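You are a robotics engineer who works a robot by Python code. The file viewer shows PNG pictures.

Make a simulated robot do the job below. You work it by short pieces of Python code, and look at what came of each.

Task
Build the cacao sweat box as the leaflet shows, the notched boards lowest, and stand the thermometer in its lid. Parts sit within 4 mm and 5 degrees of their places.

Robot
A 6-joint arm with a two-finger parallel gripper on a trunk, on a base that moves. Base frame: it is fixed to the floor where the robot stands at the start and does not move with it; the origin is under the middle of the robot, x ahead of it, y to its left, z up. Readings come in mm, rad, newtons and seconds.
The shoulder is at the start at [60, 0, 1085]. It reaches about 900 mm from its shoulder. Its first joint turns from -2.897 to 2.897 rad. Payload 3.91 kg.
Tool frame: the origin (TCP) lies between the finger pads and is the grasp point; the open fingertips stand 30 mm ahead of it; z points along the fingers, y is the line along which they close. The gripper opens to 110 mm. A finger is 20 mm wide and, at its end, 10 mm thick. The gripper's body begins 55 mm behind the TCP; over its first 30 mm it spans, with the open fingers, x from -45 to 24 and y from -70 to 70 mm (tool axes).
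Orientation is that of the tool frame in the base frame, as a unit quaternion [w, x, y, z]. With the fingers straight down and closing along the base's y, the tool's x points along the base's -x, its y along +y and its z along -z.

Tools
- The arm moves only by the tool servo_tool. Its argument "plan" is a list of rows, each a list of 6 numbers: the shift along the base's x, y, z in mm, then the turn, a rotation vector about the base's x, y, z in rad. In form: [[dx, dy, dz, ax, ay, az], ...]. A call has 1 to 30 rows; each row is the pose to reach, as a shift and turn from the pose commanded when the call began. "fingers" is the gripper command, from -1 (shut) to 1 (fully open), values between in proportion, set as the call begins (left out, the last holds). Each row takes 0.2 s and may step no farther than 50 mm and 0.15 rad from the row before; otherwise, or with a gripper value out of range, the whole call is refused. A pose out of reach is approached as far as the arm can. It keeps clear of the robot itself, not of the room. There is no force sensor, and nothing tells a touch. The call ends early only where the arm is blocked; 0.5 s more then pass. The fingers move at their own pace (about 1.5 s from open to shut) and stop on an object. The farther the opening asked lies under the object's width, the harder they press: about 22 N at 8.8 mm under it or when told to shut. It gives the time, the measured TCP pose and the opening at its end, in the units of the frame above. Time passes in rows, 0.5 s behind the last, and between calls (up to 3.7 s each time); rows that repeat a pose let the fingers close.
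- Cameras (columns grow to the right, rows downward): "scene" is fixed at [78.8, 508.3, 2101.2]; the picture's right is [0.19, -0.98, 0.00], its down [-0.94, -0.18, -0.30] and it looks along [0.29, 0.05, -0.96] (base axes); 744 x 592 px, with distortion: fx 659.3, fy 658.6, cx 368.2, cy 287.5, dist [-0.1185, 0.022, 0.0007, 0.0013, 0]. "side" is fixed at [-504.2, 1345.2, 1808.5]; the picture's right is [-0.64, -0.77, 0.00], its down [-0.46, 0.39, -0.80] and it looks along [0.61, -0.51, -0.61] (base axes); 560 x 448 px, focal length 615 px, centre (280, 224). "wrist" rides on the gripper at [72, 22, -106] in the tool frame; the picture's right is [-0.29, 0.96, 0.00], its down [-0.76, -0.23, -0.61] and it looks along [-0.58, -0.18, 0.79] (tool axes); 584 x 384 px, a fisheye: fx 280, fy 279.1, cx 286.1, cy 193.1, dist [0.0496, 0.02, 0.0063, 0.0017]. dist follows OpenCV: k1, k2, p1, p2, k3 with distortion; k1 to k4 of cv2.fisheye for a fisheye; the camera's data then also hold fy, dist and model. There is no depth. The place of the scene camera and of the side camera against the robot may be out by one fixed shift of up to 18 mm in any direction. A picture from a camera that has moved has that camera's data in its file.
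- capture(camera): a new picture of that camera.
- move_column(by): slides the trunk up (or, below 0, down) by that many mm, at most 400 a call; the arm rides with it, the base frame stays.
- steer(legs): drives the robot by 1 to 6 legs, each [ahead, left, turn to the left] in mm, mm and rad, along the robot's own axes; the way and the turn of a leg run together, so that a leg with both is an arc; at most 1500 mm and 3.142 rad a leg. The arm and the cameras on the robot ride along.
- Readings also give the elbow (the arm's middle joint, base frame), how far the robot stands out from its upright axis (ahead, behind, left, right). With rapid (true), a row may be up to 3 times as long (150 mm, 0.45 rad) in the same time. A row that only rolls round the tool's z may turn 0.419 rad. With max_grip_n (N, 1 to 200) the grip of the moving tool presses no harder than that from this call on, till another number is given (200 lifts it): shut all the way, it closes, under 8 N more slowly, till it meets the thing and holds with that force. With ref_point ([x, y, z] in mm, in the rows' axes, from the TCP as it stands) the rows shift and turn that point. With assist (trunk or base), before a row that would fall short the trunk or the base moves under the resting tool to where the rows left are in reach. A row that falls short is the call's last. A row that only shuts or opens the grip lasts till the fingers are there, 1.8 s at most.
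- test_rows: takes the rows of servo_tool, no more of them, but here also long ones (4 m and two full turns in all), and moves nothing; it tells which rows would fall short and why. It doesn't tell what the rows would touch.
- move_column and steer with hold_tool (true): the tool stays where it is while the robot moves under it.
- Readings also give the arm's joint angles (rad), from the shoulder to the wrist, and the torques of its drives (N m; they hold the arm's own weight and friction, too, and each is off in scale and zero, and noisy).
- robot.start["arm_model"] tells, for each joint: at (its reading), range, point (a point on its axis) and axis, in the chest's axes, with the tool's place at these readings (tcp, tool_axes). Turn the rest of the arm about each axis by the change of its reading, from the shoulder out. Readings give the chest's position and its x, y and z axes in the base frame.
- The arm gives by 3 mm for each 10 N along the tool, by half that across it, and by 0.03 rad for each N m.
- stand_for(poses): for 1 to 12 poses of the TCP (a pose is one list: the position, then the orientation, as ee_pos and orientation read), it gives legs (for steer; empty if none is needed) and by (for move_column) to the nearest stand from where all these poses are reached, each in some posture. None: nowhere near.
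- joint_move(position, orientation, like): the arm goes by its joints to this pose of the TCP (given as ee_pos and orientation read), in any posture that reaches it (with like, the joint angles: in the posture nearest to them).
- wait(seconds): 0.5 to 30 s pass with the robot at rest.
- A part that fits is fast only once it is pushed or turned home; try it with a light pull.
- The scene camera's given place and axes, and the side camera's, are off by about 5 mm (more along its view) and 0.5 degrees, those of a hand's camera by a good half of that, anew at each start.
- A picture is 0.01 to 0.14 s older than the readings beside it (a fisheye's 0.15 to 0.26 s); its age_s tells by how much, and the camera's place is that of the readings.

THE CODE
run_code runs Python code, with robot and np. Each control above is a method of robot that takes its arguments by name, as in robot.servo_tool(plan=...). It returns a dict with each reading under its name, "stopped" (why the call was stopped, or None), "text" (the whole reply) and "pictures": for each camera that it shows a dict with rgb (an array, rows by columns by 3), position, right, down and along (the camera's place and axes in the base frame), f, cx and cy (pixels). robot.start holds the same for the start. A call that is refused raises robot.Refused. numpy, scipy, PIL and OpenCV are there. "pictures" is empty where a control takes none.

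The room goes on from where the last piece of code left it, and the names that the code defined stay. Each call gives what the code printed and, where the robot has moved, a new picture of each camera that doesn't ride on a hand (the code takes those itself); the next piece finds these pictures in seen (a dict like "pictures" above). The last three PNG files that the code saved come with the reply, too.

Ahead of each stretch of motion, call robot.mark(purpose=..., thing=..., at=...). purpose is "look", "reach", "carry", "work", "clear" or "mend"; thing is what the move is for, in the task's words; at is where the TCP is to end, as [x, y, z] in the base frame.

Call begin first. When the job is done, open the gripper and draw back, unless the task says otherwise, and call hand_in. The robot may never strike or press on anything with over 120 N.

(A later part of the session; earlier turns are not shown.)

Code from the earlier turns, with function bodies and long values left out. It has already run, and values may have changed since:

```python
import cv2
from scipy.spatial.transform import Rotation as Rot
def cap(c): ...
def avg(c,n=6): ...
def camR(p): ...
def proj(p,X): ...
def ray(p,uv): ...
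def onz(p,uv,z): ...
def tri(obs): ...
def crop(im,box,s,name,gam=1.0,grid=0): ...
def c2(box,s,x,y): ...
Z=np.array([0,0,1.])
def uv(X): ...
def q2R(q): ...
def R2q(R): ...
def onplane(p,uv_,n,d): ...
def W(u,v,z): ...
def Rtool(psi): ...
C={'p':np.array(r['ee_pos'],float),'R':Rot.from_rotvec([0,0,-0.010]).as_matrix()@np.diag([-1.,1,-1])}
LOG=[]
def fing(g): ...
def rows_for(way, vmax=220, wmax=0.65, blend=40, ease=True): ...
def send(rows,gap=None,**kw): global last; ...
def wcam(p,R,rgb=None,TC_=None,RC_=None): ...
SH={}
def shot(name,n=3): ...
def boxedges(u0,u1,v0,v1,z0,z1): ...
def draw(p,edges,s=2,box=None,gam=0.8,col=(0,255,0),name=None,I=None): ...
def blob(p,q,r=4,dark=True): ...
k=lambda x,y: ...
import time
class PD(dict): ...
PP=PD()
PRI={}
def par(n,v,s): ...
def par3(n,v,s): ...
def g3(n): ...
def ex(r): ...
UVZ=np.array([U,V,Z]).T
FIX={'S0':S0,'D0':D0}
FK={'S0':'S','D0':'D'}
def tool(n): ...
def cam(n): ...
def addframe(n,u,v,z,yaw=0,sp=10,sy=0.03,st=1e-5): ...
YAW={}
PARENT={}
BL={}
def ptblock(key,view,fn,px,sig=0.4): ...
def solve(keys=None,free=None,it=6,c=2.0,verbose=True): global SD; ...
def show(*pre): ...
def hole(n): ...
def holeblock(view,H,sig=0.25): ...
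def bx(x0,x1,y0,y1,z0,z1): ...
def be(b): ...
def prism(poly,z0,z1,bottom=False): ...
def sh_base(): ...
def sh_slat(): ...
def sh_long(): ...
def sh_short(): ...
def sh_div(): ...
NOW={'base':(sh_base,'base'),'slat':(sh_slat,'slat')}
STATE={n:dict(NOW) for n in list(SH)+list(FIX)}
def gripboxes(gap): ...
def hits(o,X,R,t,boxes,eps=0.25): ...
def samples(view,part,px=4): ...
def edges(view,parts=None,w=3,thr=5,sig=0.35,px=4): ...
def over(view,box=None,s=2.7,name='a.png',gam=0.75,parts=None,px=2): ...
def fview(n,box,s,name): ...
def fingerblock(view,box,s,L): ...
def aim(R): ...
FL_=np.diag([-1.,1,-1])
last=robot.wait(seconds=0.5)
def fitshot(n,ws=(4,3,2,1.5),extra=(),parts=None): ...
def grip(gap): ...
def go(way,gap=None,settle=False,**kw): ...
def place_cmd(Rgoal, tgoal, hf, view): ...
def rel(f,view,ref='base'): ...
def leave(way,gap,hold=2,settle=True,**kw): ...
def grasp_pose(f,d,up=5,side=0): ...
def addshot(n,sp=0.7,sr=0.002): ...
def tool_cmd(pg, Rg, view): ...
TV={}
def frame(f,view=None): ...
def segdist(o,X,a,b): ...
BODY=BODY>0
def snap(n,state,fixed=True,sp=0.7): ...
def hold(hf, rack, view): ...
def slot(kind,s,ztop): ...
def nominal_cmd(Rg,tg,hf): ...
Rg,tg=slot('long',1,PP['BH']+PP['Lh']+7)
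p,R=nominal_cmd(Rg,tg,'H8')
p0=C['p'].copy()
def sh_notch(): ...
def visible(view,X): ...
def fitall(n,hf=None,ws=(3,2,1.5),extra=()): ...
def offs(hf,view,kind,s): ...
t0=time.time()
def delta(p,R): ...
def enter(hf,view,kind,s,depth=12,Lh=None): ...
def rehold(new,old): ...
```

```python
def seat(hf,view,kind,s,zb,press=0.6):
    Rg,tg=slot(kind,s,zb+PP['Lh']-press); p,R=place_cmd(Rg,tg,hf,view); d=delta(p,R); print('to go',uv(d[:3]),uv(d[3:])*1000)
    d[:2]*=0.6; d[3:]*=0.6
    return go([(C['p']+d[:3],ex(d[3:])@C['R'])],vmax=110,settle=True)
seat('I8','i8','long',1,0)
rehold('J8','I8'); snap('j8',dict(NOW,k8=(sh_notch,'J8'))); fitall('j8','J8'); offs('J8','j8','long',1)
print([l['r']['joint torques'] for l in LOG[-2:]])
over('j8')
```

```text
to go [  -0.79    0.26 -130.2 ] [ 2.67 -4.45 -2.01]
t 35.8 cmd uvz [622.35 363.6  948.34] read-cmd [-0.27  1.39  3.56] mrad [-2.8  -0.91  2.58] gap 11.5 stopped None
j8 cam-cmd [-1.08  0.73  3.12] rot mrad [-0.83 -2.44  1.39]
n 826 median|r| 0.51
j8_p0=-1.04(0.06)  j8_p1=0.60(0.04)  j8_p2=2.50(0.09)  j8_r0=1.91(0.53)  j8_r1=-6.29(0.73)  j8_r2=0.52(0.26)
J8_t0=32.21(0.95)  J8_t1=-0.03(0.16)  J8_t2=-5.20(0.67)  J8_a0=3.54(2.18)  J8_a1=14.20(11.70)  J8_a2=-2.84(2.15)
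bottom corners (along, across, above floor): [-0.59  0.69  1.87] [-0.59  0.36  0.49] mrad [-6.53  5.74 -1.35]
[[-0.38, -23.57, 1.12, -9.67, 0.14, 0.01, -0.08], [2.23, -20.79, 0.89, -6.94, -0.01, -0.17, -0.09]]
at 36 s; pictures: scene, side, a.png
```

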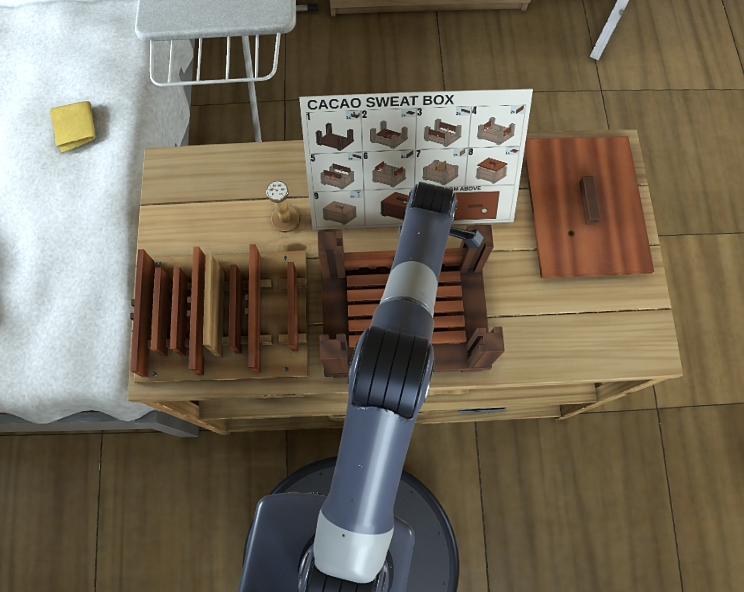

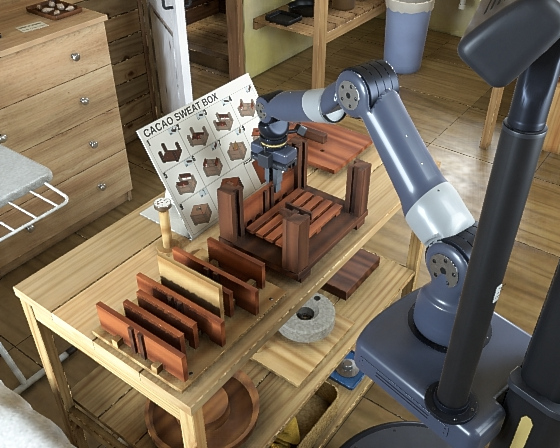

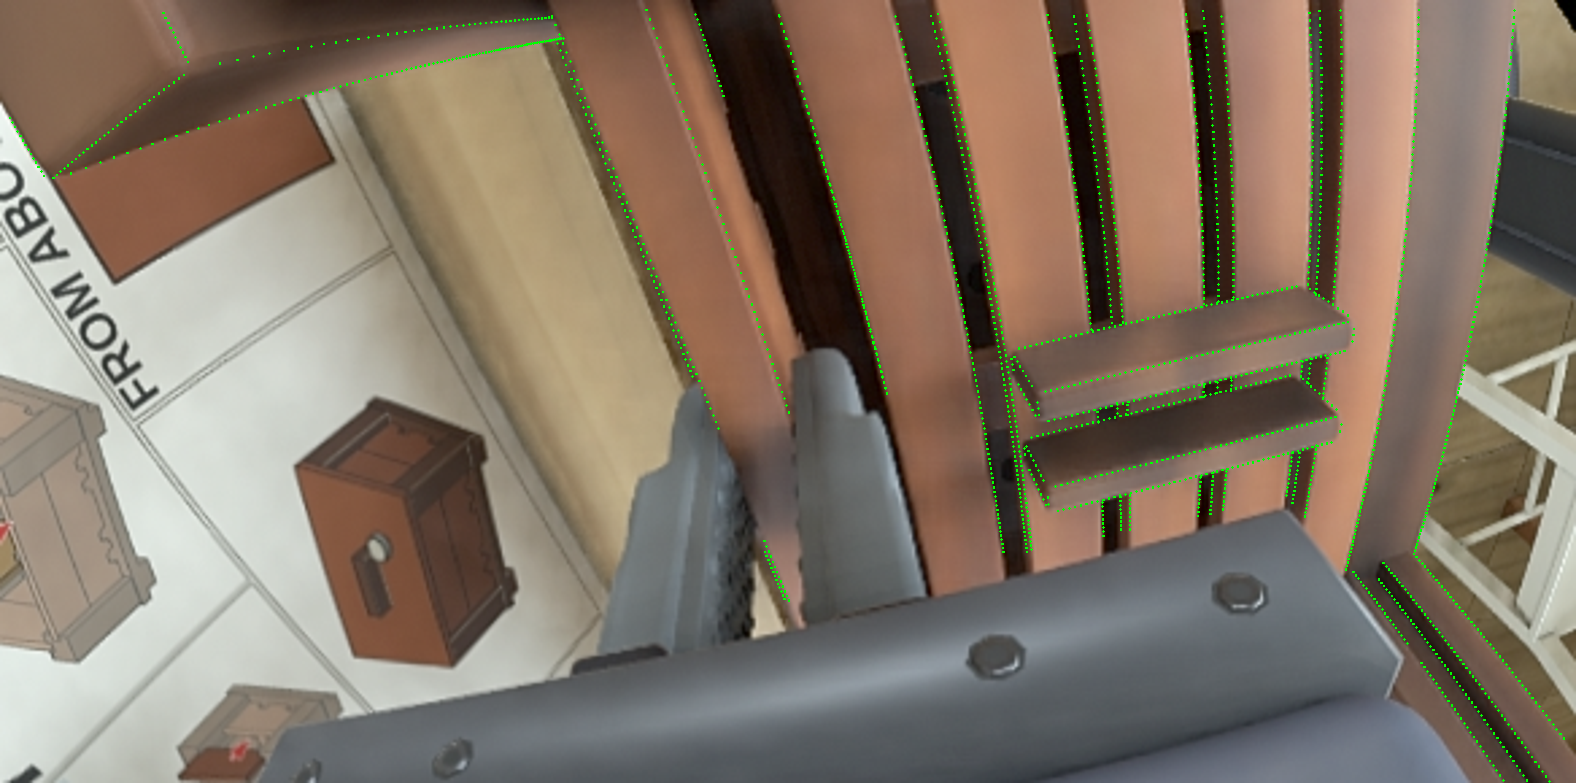

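```python
def install(name,sh,kind,s,zb):
    f='B'+name; PARENT[f]='base'
    if kind=='long': addframe(f,s*PP['Bgu'],0,zb+70,yaw=s*np.pi/2,sp=[0.7,1.2,1.0],sy=0.005)
    else: addframe(f,0,s*PP['Bgv'],zb+70,sp=[1.2,0.7,1.0],sy=0.008)
    PRI[f+'_a0']=(0,0.01); PRI[f+'_a1']=(0,0.01)
    NOW[name]=(sh,f)
install('k8',sh_notch,'long',1,0)
def fetch(name,d,label,zh=985,side=0,gap=21,ztr=1062):
    g,Rg=grasp_pose(name,d,side=side); p0=C['p'].copy()
    robot.mark(purpose='reach',thing=label,at=g.tolist())
    zt=max(ztr,p0[2]+45)
    leave([(np.r_[p0[:2],zt+6],C['R'],45),(np.r_[g[:2],max(zh+30,min(zt,1062)-8)],Rg,35),(np.r_[g[:2],zh],Rg)],gap=gap)
    n='g'+name[1:]; snap(n,NOW); fitall(n,None,extra=('Bk',)); over(n)
    R,p=tool(n); print('tool vs grasp',uv(p-g),uv(Rot.from_matrix(R@Rg.T).as_rotvec())*1000)
robot.mark(purpose='clear',thing='first notched long board',at=(C['p']+Z*60).tolist())
fetch('k4',33,'second notched long board',zh=1008,side=0.8,gap=20)
```

```text
t 40.8 cmd uvz [ 510.    800.27 1008.  ] read-cmd [-0.88  2.28  0.4 ] mrad [-3.97  0.47  0.39] gap 20.3 stopped None
g4 cam-cmd [-2.41  0.58  0.4 ] rot mrad [-6.26  1.25  0.47]
n 1177 median|r| 0.48
g4_p0=-0.99(0.13)  g4_p1=1.40(0.05)  g4_p2=-0.53(0.07)  g4_r0=-4.49(0.40)  g4_r1=-2.17(0.94)  g4_r2=-0.21(0.31)
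Bk8_t0=94.77(0.29)  Bk8_t1=0.19(0.71)  Bk8_t2=69.52(0.45)  Bk8_a0=-0.77(6.07)  Bk8_a1=3.25(5.81)  Bk8_a2=-0.92(3.23)
tool vs grasp [-0.99  1.4  81.88] [-4.49 -2.17 -0.21]
at 41 s; pictures: scene, side, a.png
```

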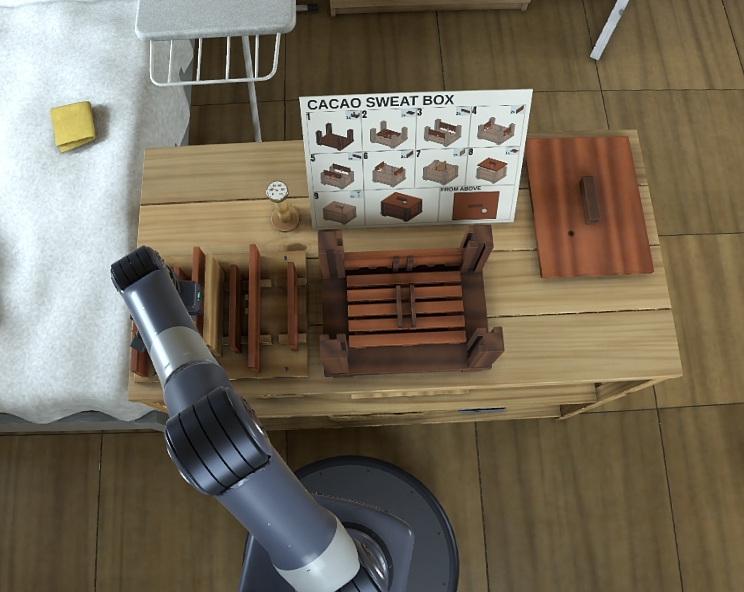

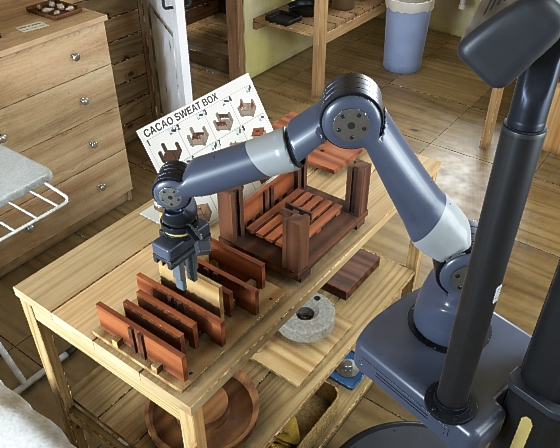

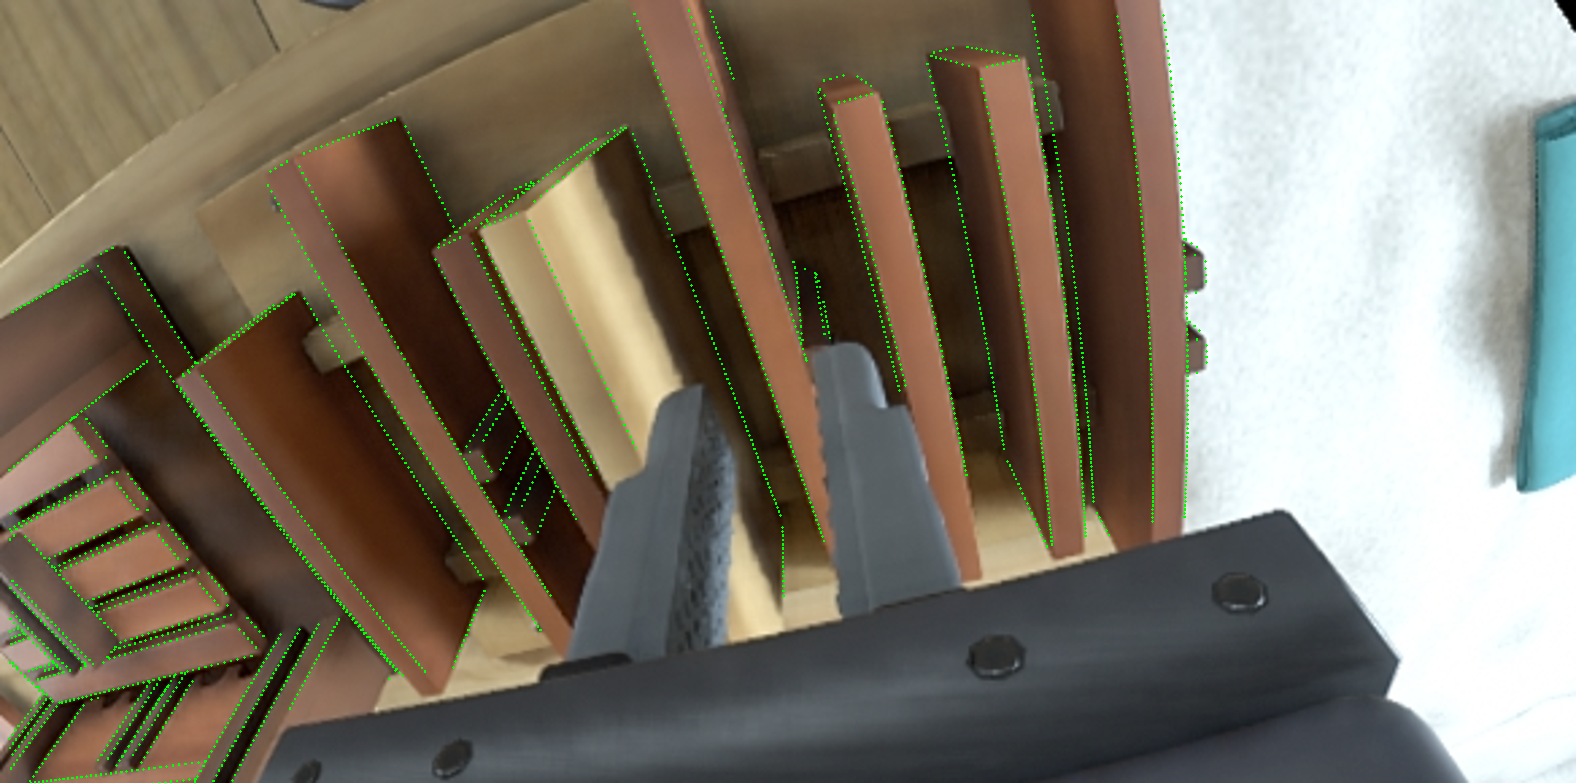

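```python
def take(name,d,side=0,up=5):
    n='g'+name[1:]; g,Rg=grasp_pose(name,d,up,side); p,R=tool_cmd(g,Rg,n); z0=C['p'][2]
    go([(np.r_[p[:2],z0-12],R,10),(p,R)],vmax=130)
    r=grip(0); assert 9.5<r['finger_gap']<13.5
    h='h'+name[1:]; snap(h,NOW,fixed=False); fitshot(h,(3,2,1.5),parts=[q for q in NOW if q!=name]); hold('H'+name[1:],name,h)
def bring(name,kind,s,label,zb):
    i=name[1:]; sh=NOW.pop(name)[0]; hf='H'+i
    Rg,tg=slot(kind,s,PP['BH']+PP['Lh']+8); p,R=nominal_cmd(Rg,tg,hf)
    robot.mark(purpose='carry',thing=label,at=(p-Z*(PP['BH']+8-zb)).tolist())
    p0=C['p'].copy()
    go([(np.r_[p0[:2],p[2]+14],C['R'],35),(p+Z*10,R,25),(p,R)],settle=True)
    n='a'+i; snap(n,dict(NOW,**{name:(sh,hf)})); fitall(n,hf); offs(hf,n,kind,s); return sh
take('k4',33,side=0.3)
bring('k4','long',-1,'second notched long board',0)
def glob(it=2):
    t0=time.time(); solve(it=it); print('%.0fs'%(time.time()-t0))
PRI['Lh']=(70,0.3); glob(); show('base','m','a4','H4','L'); offs('H4','a4','long',-1)
over('a4'); over('a4S',(310,290,520,390),7.5,'b.png',px=1); over('a4D',(265,120,390,240),11,'c.png',px=1)
```

```text
t 42.6 cmd uvz [510.98 798.37 926.12] read-cmd [-0.83  0.75  0.48] mrad [-2.03  1.56  2.18] gap 20.3 stopped None
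t 43.4 cmd uvz [510.98 798.37 926.12] read-cmd [-0.97  0.58  0.58] mrad [-2.03  1.56  2.18] gap 11.4 stopped None
h4 cam-cmd [-2.92  0.75  0.42] rot mrad [-2.97  0.74 -0.15]
n 776 median|r| 0.59
h4_p0=-0.47(0.04)  h4_p1=0.84(0.03)  h4_p2=-0.17(0.04)  h4_r0=-1.14(0.33)  h4_r1=-1.09(0.73)  h4_r2=2.80(0.25)
H4 [32.49  0.13 -5.33] [-4.55  0.66 -3.01]
t 47.7 cmd uvz [ 432.34  429.71 1098.21] read-cmd [-1.02 -0.46  0.69] mrad [2.56 4.05 0.78] gap 11.4 stopped None
a4 cam-cmd [-2.14  0.86  2.04] rot mrad [ 4.97  3.56 -0.9 ]
n 645 median|r| 0.51
a4_p0=-0.33(0.23)  a4_p1=-0.07(0.29)  a4_p2=1.33(0.29)  a4_r0=1.01(1.21)  a4_r1=4.26(1.04)  a4_r2=0.18(0.68)
H4_t0=32.44(0.44)  H4_t1=-0.21(0.12)  H4_t2=-5.48(0.46)  H4_a0=2.84(2.30)  H4_a1=-7.98(5.58)  H4_a2=-0.39(1.35)
bottom corners (along, across, above floor): [  0.55  -0.63 148.41] [  0.54  -0.68 150.25] mrad [-1.42 -7.65 -0.19]
n 22472 median|r| 0.43
5s
base_t0=527.26(0.27)  base_t1=397.02(0.24)  base_t2=875.90(0.49)  base_a2=-2.82(0.84)
mT0=-1.63(0.22)  mT1=-0.81(0.13)  mT2=0.67(0.44)  mR0=5.13(0.60)  mR1=-2.79(0.67)  mR2=-6.97(0.88)
a4_p0=-0.29(0.35)  a4_p1=-0.25(0.40)  a4_p2=1.30(0.38)  a4_r0=1.95(1.31)  a4_r1=4.61(1.22)  a4_r2=-0.16(0.88)
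H4_t0=32.46(0.44)  H4_t1=-0.18(0.13)  H4_t2=-5.32(0.52)  H4_a0=3.40(2.34)  H4_a1=-8.55(5.74)  H4_a2=-0.12(1.53)
LL=120.38(0.15)  Lt=12.08(0.03)  Lh=69.28(0.13)  Ls=80.40(0.11)  Lcg=7.71(0.13)  Lcw=11.41(0.18)  Lcd=6.47(0.09)  Lct=0.28(0.16)
bottom corners (along, across, above floor): [  0.79  -0.53 148.1 ] [  0.79  -0.63 149.86] mrad [-1.21 -7.28 -0.43]
at 48 s; pictures: scene, side, a.png, b.png, c.png
```

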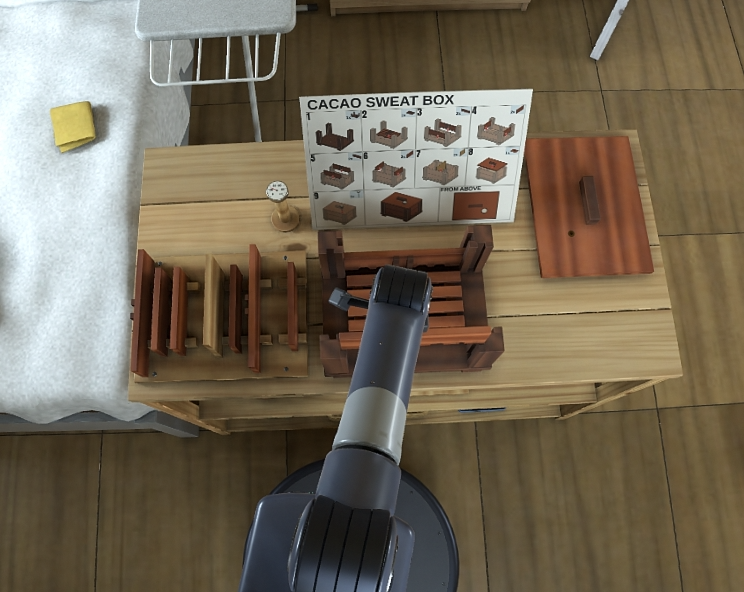

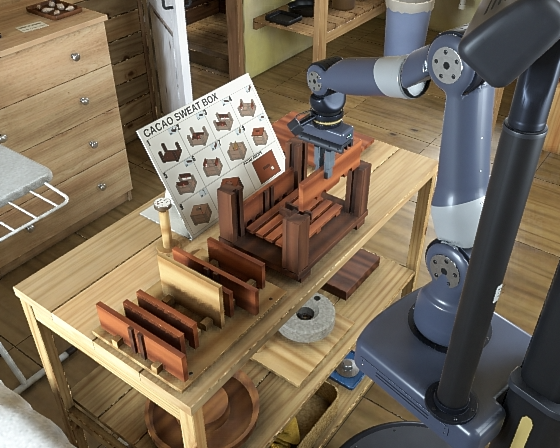

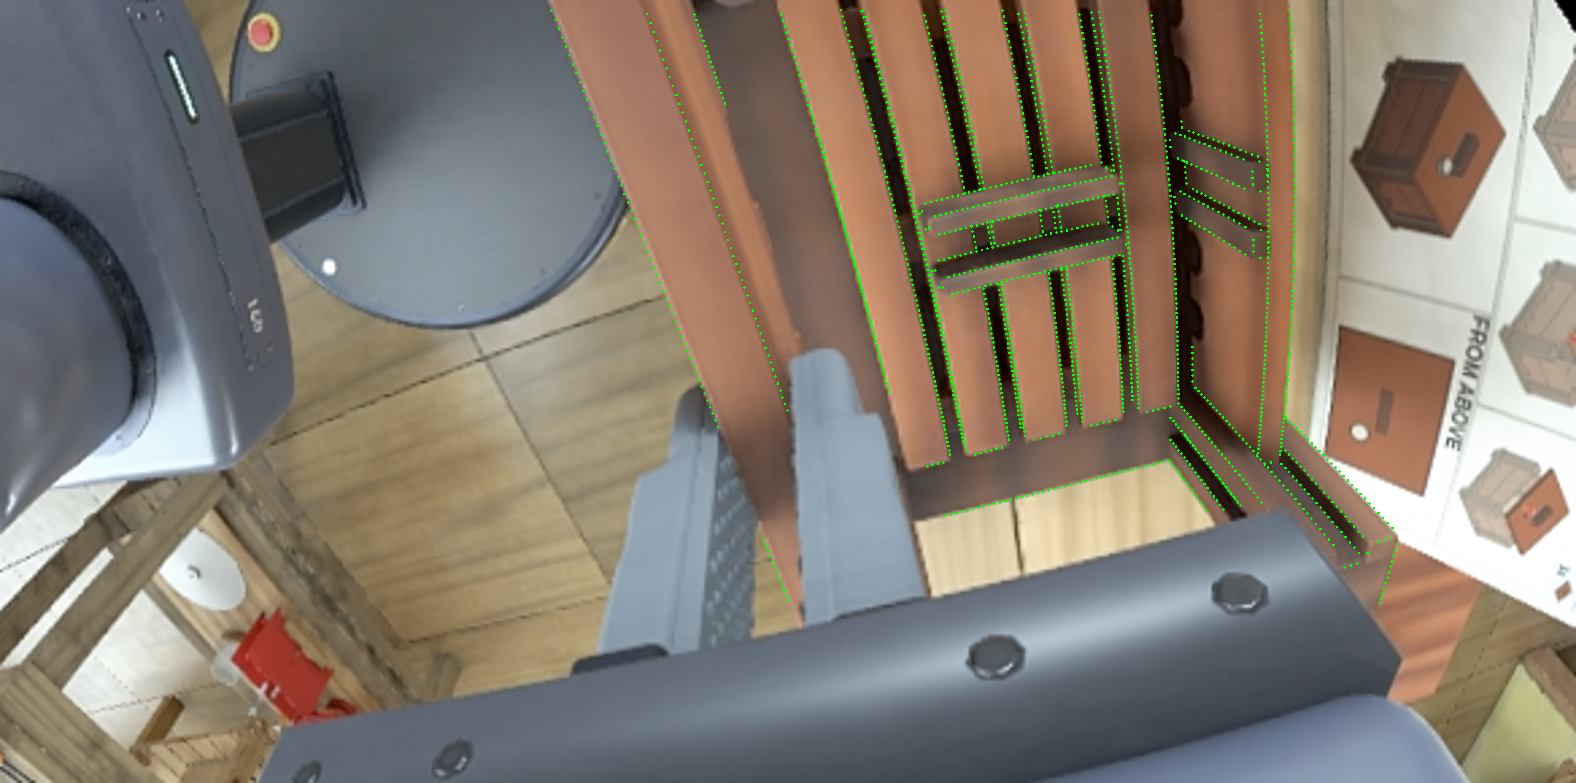

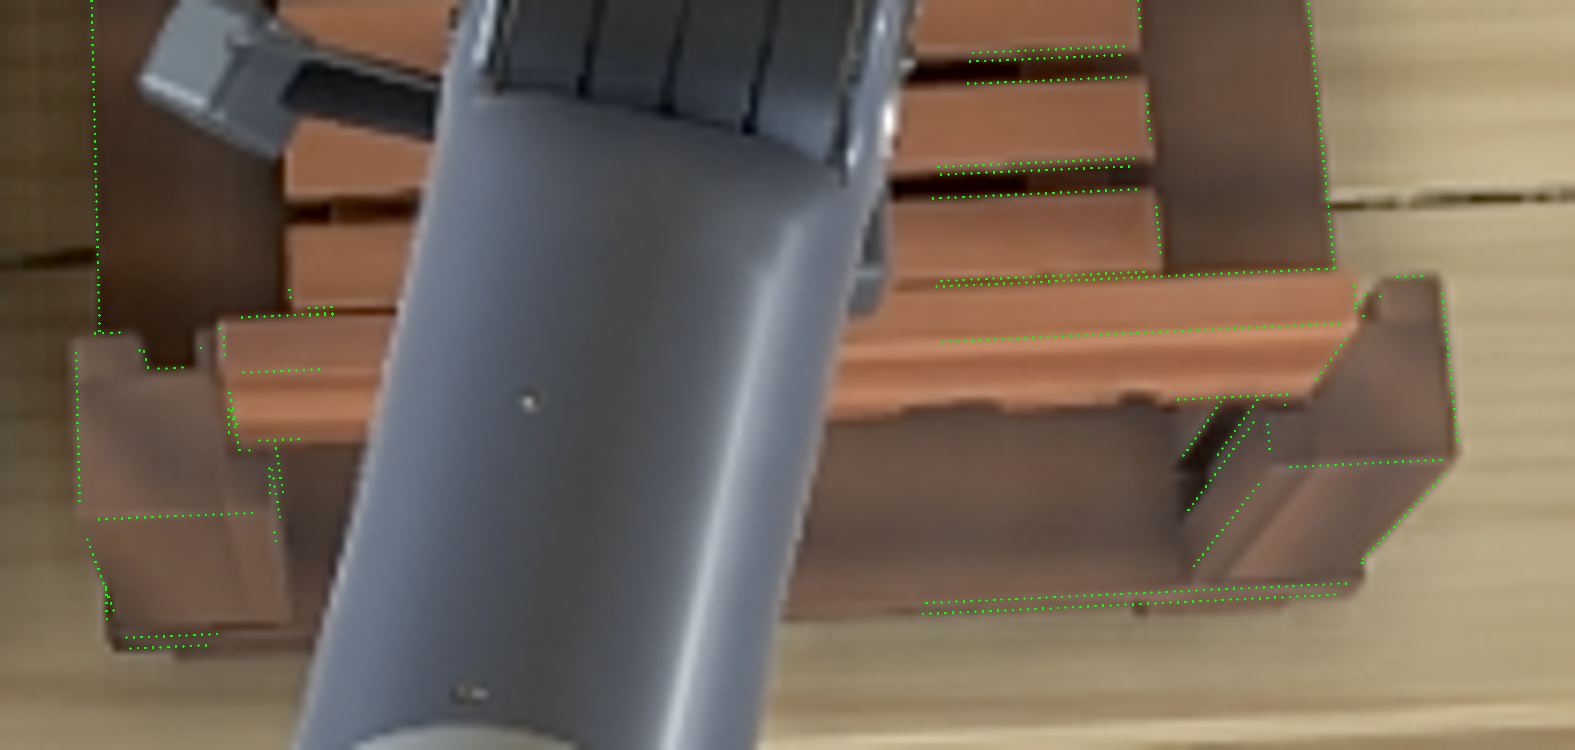

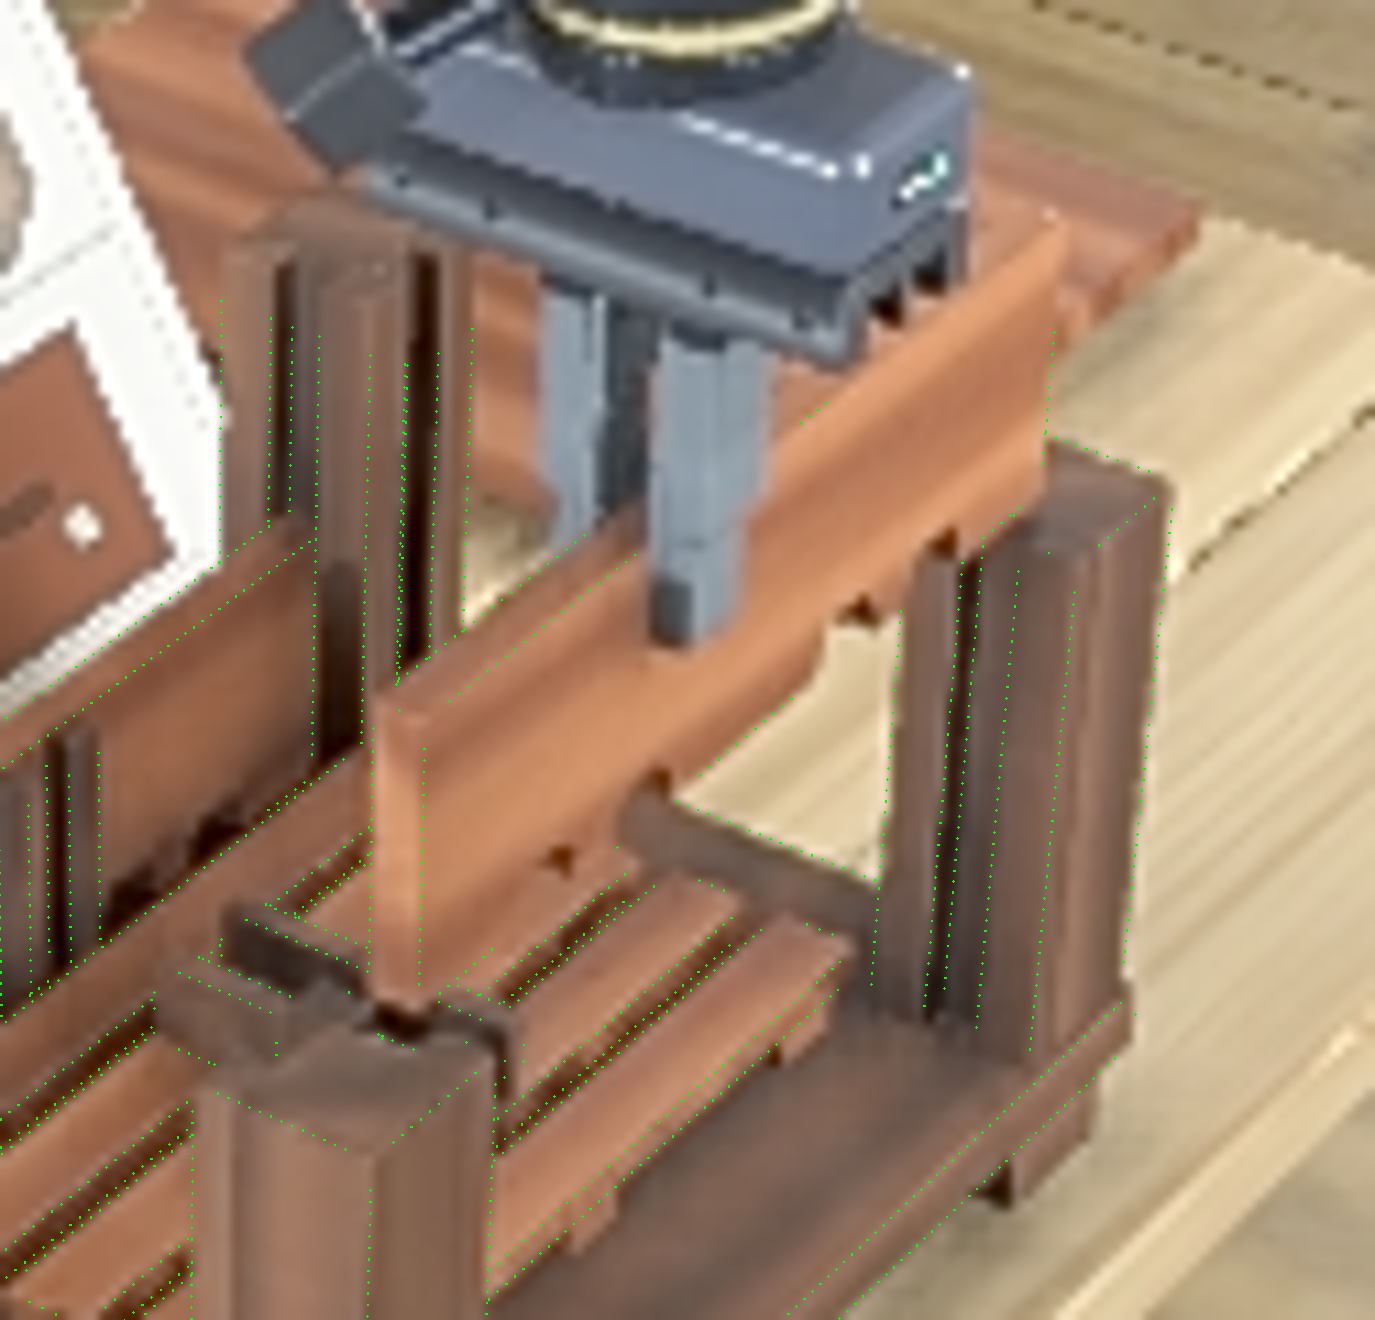

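```python
def enter(hf,view,kind,s,depth=11,gain=0.75):
    Rg,tg=slot(kind,s,PP['BH']+PP['Lh']+4)
    Rh,th=frame(hf,view); bh=th-Rh[:,2]*PP['Lh']; bg=tg-Rg[:,2]*PP['Lh']
    a=Rg.T@Rot.from_matrix(Rg@Rh.T).as_rotvec(); a=Rg@(a*[0.6,0.5,gain]); dR=ex(a)
    e=bg-bh; e[:2]*=gain
    p=bh+e+dR@(SH[view]['p']-bh); d=delta(p,dR@SH[view]['R']); print('correction',uv(d[:3]),uv(d[3:])*1000)
    dz=np.r_[Z,0,0,0]; rows=[d,d-dz]+[d-dz*x for x in np.linspace(1,4+depth,5)[1:]]; rows+=[rows[-1]]*2
    return send(rows)
def corners(hf,view,kind,s):
    R0,t0=slot(kind,s,0); R1,t1=frame(hf,view); L=PP['LL'] if kind=='long' else PP['Ls']
    return np.array([R0.T@(t1+R1@np.array([x,0,-PP['Lh']])-t0)-[x,0,0] for x in(-L,L)])
def insert(name,sh,kind,s,zb):
    i=name[1:]; enter('H'+i,'a'+i,kind,s)
    rehold('I'+i,'H'+i); snap('i'+i,dict(NOW,**{name:(sh,'I'+i)})); fitall('i'+i,'I'+i); offs('I'+i,'i'+i,kind,s)
    c=corners('I'+i,'i'+i,kind,s)
    if not (c[:,2].max()<PP['BH']-7 and abs(PP['i%s_p2'%i])<2.5): over('i'+i); raise RuntimeError('not entered')
    seat('I'+i,'i'+i,kind,s,zb,press=0.0)
    rehold('J'+i,'I'+i); snap('j'+i,dict(NOW,**{name:(sh,'J'+i)})); fitall('j'+i,'J'+i); offs('J'+i,'j'+i,kind,s)
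    print([l['r']['joint torques'] for l in LOG[-3:]]); over('j'+i)
insert('k4',sh_notch,'long',-1,0)
```

```text
correction [ 0.37  0.33 -4.64] [ 3.64 -0.74  0.32]
t 49.4 cmd uvz [ 432.71  430.03 1078.57] read-cmd [-0.15  1.49  0.73] mrad [-1.08  4.78  3.28] gap 11.4 stopped None
i4 cam-cmd [-0.59  0.79  1.9 ] rot mrad [-2.06  4.08 -0.26]
n 720 median|r| 0.47
i4_p0=-0.24(0.21)  i4_p1=-0.08(0.26)  i4_p2=0.21(0.28)  i4_r0=-2.47(1.13)  i4_r1=6.49(1.09)  i4_r2=0.54(0.63)
I4_t0=32.30(0.67)  I4_t1=-0.31(0.12)  I4_t2=-5.45(0.60)  I4_a0=5.94(2.31)  I4_a1=-12.79(6.75)  I4_a2=0.17(1.37)
bottom corners (along, across, above floor): [  0.49  -0.27 126.67] [  0.47  -0.06 129.63] mrad [  0.19 -12.29   0.89]
to go [   0.21   -0.44 -127.74] [12.29  0.16 -0.89]
t 51.5 cmd uvz [432.84 429.77 950.83] read-cmd [1.05 0.83 2.87] mrad [-5.64  4.36  1.02] gap 11.4 stopped None
j4 cam-cmd [-1.28  2.28  2.62] rot mrad [-4.06  5.1  -0.77]
n 875 median|r| 0.51
j4_p0=-0.48(0.06)  j4_p1=0.03(0.04)  j4_p2=2.19(0.10)  j4_r0=-7.97(0.48)  j4_r1=6.50(0.87)  j4_r2=0.04(0.26)
J4_t0=32.30(1.00)  J4_t1=-0.17(0.13)  J4_t2=-4.54(0.72)  J4_a0=6.73(2.13)  J4_a1=-8.85(10.79)  J4_a2=0.19(1.55)
bottom corners (along, across, above floor): [ 0.23 -0.11  2.44] [ 0.23 -0.14  4.  ] mrad [ 0.86 -6.49 -0.16]
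[[1.37, -12.71, 0.97, -8.48, 0.12, 0.14, -0.01], [0.14, -13.63, 0.48, -7.95, 0.24, 0.05, -0.05], [1.05, -15.72, 0.45, -5.34, 0.41, 0.03, 0.0]]
at 52 s; pictures: scene, side, a.png
```

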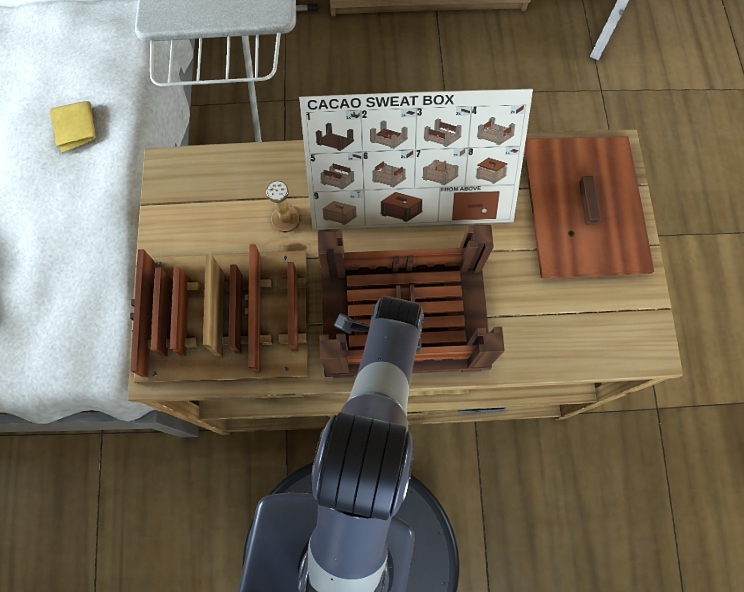

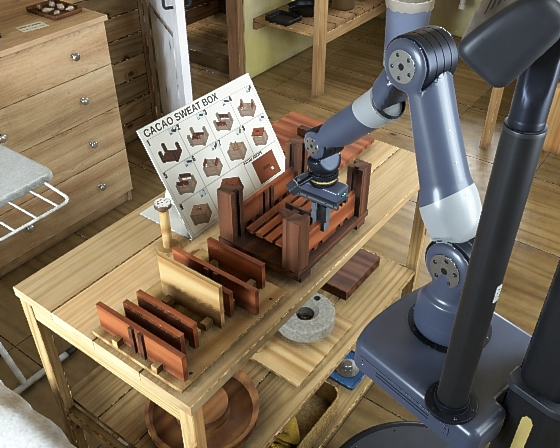

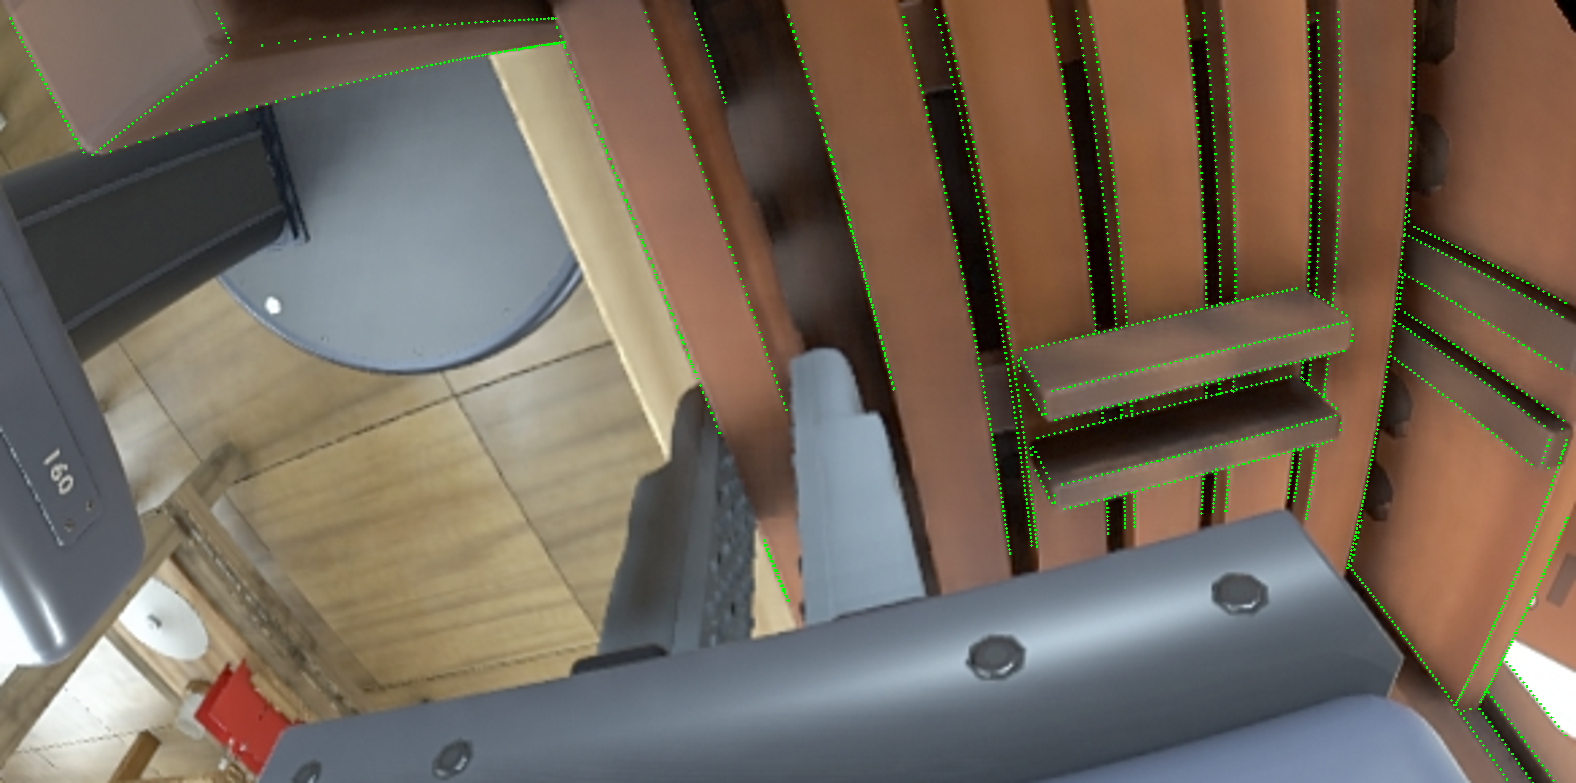

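```python
dz=np.r_[Z,0,0,0]
send([-3*dz]); install('k4',sh_notch,'long',-1,0)
def fetch(name,d,label,prev,zh=985,side=0,gap=21,ztr=1062,up=5):
    g,Rg=grasp_pose(name,d,up,side); p0=C['p'].copy(); zt=max(ztr,p0[2]+45)
    robot.mark(purpose='reach',thing=label,at=g.tolist())
    leave([(np.r_[p0[:2],zt+6],C['R'],45),(np.r_[g[:2],max(zh+30,min(zt,1062)-8)],Rg,35),(np.r_[g[:2],zh],Rg)],gap=gap)
    n='g'+name[1:]; snap(n,NOW); fitall(n,None,extra=('B'+prev,)); over(n)
    R,p=tool(n); print('tool vs grasp',uv(p-g),uv(Rot.from_matrix(R@Rg.T).as_rotvec())*1000)
fetch('k9',12,'first lower short board','k4')
```

```text
t 51.9 cmd uvz [432.84 429.77 947.83] read-cmd [0.41 0.26 4.67] mrad [-5.64  4.36  1.02] gap 11.4 stopped None
t 56.7 cmd uvz [530.32 614.2  985.  ] read-cmd [ 1.47  1.23 -0.9 ] mrad [-2.22 -1.75  0.83] gap 21.5 stopped None
g9 cam-cmd [-1.1   0.32 -0.9 ] rot mrad [-4.13 -1.64  0.91]
n 1361 median|r| 0.48
g9_p0=1.08(0.09)  g9_p1=0.15(0.05)  g9_p2=-0.39(0.04)  g9_r0=-5.37(0.30)  g9_r1=-2.72(0.62)  g9_r2=2.83(0.27)
Bk4_t0=-94.76(0.25)  Bk4_t1=-0.00(1.20)  Bk4_t2=70.68(0.73)  Bk4_a0=1.11(8.39)  Bk4_a1=-1.82(5.43)  Bk4_a2=0.39(2.78)
tool vs grasp [ 1.08  0.15 58.92] [-5.37 -2.72  2.83]
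at 57 s; pictures: scene, side, a.png
```

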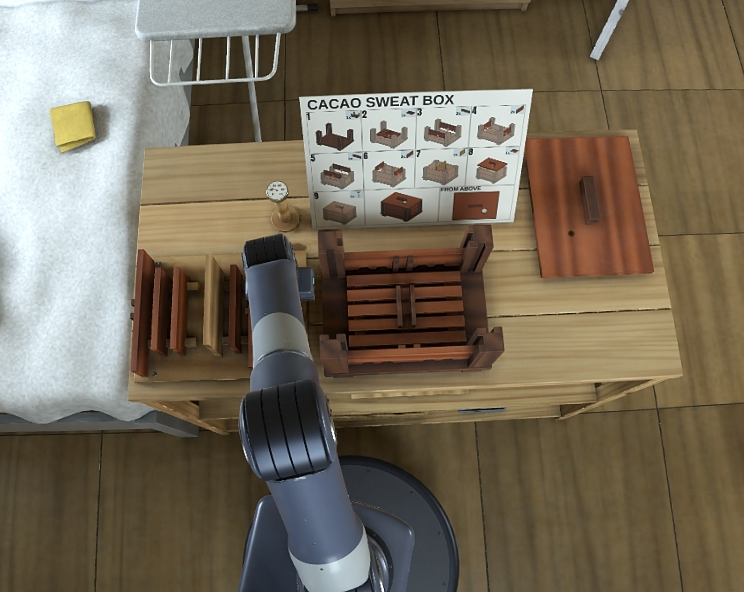

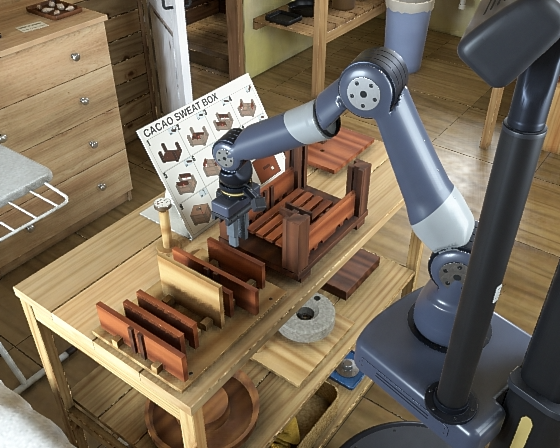

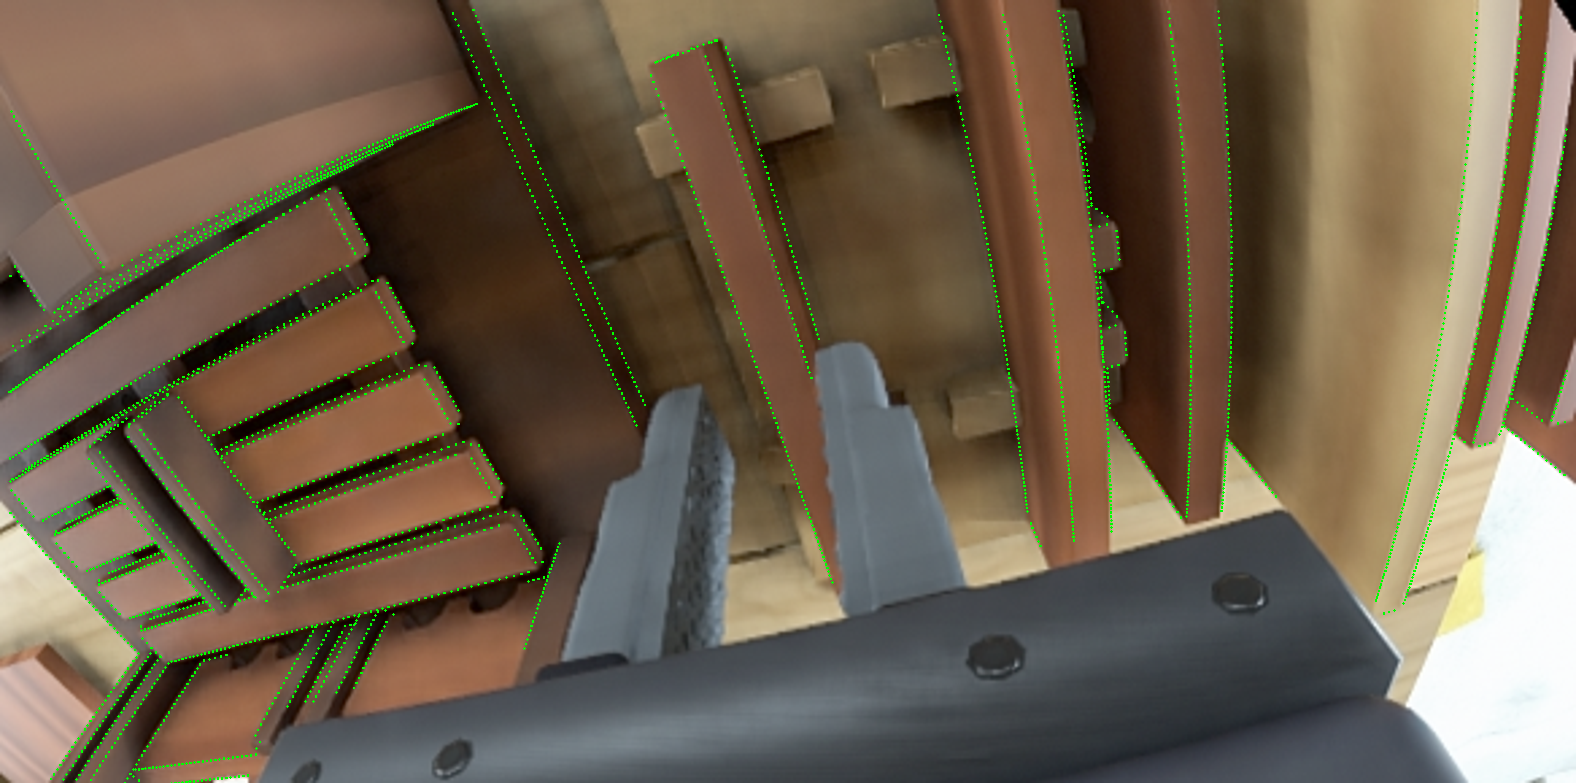

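```python
take('k9',12)
sh=bring('k9','short',-1,'first lower short board',0)
glob(); show('base','a9','H9'); offs('H9','a9','short',-1)
over('a9'); over('a9S',(420,200,540,390),6.5,'b.png',px=1); over('a9D',(270,80,400,230),9,'c.png',px=1)
```

```text
t 58.2 cmd uvz [529.23 614.05 926.08] read-cmd [0.1  1.85 1.32] mrad [-0.46  4.75  3.68] gap 21.5 stopped None
t 58.7 cmd uvz [529.23 614.05 926.08] read-cmd [-0.21  1.41  1.42] mrad [-2.44  4.99  3.68] gap 11.3 stopped None
h9 cam-cmd [-2.    1.32  1.21] rot mrad [-2.03  4.59  3.53]
n 789 median|r| 0.5
h9_p0=-0.27(0.07)  h9_p1=0.64(0.05)  h9_p2=-0.06(0.05)  h9_r0=-0.77(0.39)  h9_r1=4.18(0.69)  h9_r2=5.61(0.32)
H9 [13.39 -0.55 -5.23] [-3.12 -8.24 -2.76]
t 62.8 cmd uvz [ 513.54  261.86 1098.74] read-cmd [-0.82 -0.13  1.66] mrad [ 0.9  -0.3  -1.18] gap 11.2 stopped None
a9 cam-cmd [-1.51  0.66  1.67] rot mrad [-2.27 -0.85 -0.81]
n 794 median|r| 0.52
a9_p0=-0.20(0.21)  a9_p1=-1.13(0.16)  a9_p2=0.49(0.28)  a9_r0=-0.83(0.83)  a9_r1=0.05(1.02)  a9_r2=1.84(0.47)
H9_t0=13.17(0.36)  H9_t1=0.04(0.11)  H9_t2=-6.53(0.38)  H9_a0=1.19(1.71)  H9_a1=-12.51(5.60)  H9_a2=0.68(1.82)
bottom corners (along, across, above floor): [ -0.13  -1.24 147.08] [ -0.13  -0.84 147.76] mrad [ 0.37 -4.22  2.51]
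n 33227 median|r| 0.42
9s
base_t0=527.33(0.21)  base_t1=397.15(0.20)  base_t2=876.16(0.42)  base_a2=-2.77(0.74)
a9_p0=-0.19(0.31)  a9_p1=-0.84(0.29)  a9_p2=0.45(0.34)  a9_r0=-0.66(0.95)  a9_r1=0.31(1.13)  a9_r2=1.68(0.69)
H9_t0=13.17(0.36)  H9_t1=0.02(0.12)  H9_t2=-6.29(0.45)  H9_a0=0.99(1.77)  H9_a1=-13.13(5.60)  H9_a2=0.85(1.88)
bottom corners (along, across, above floor): [ -0.18  -1.21 146.91] [ -0.18  -0.81 147.65] mrad [ 0.33 -4.58  2.48]
at 63 s; pictures: scene, side, a.png, b.png, c.png
```

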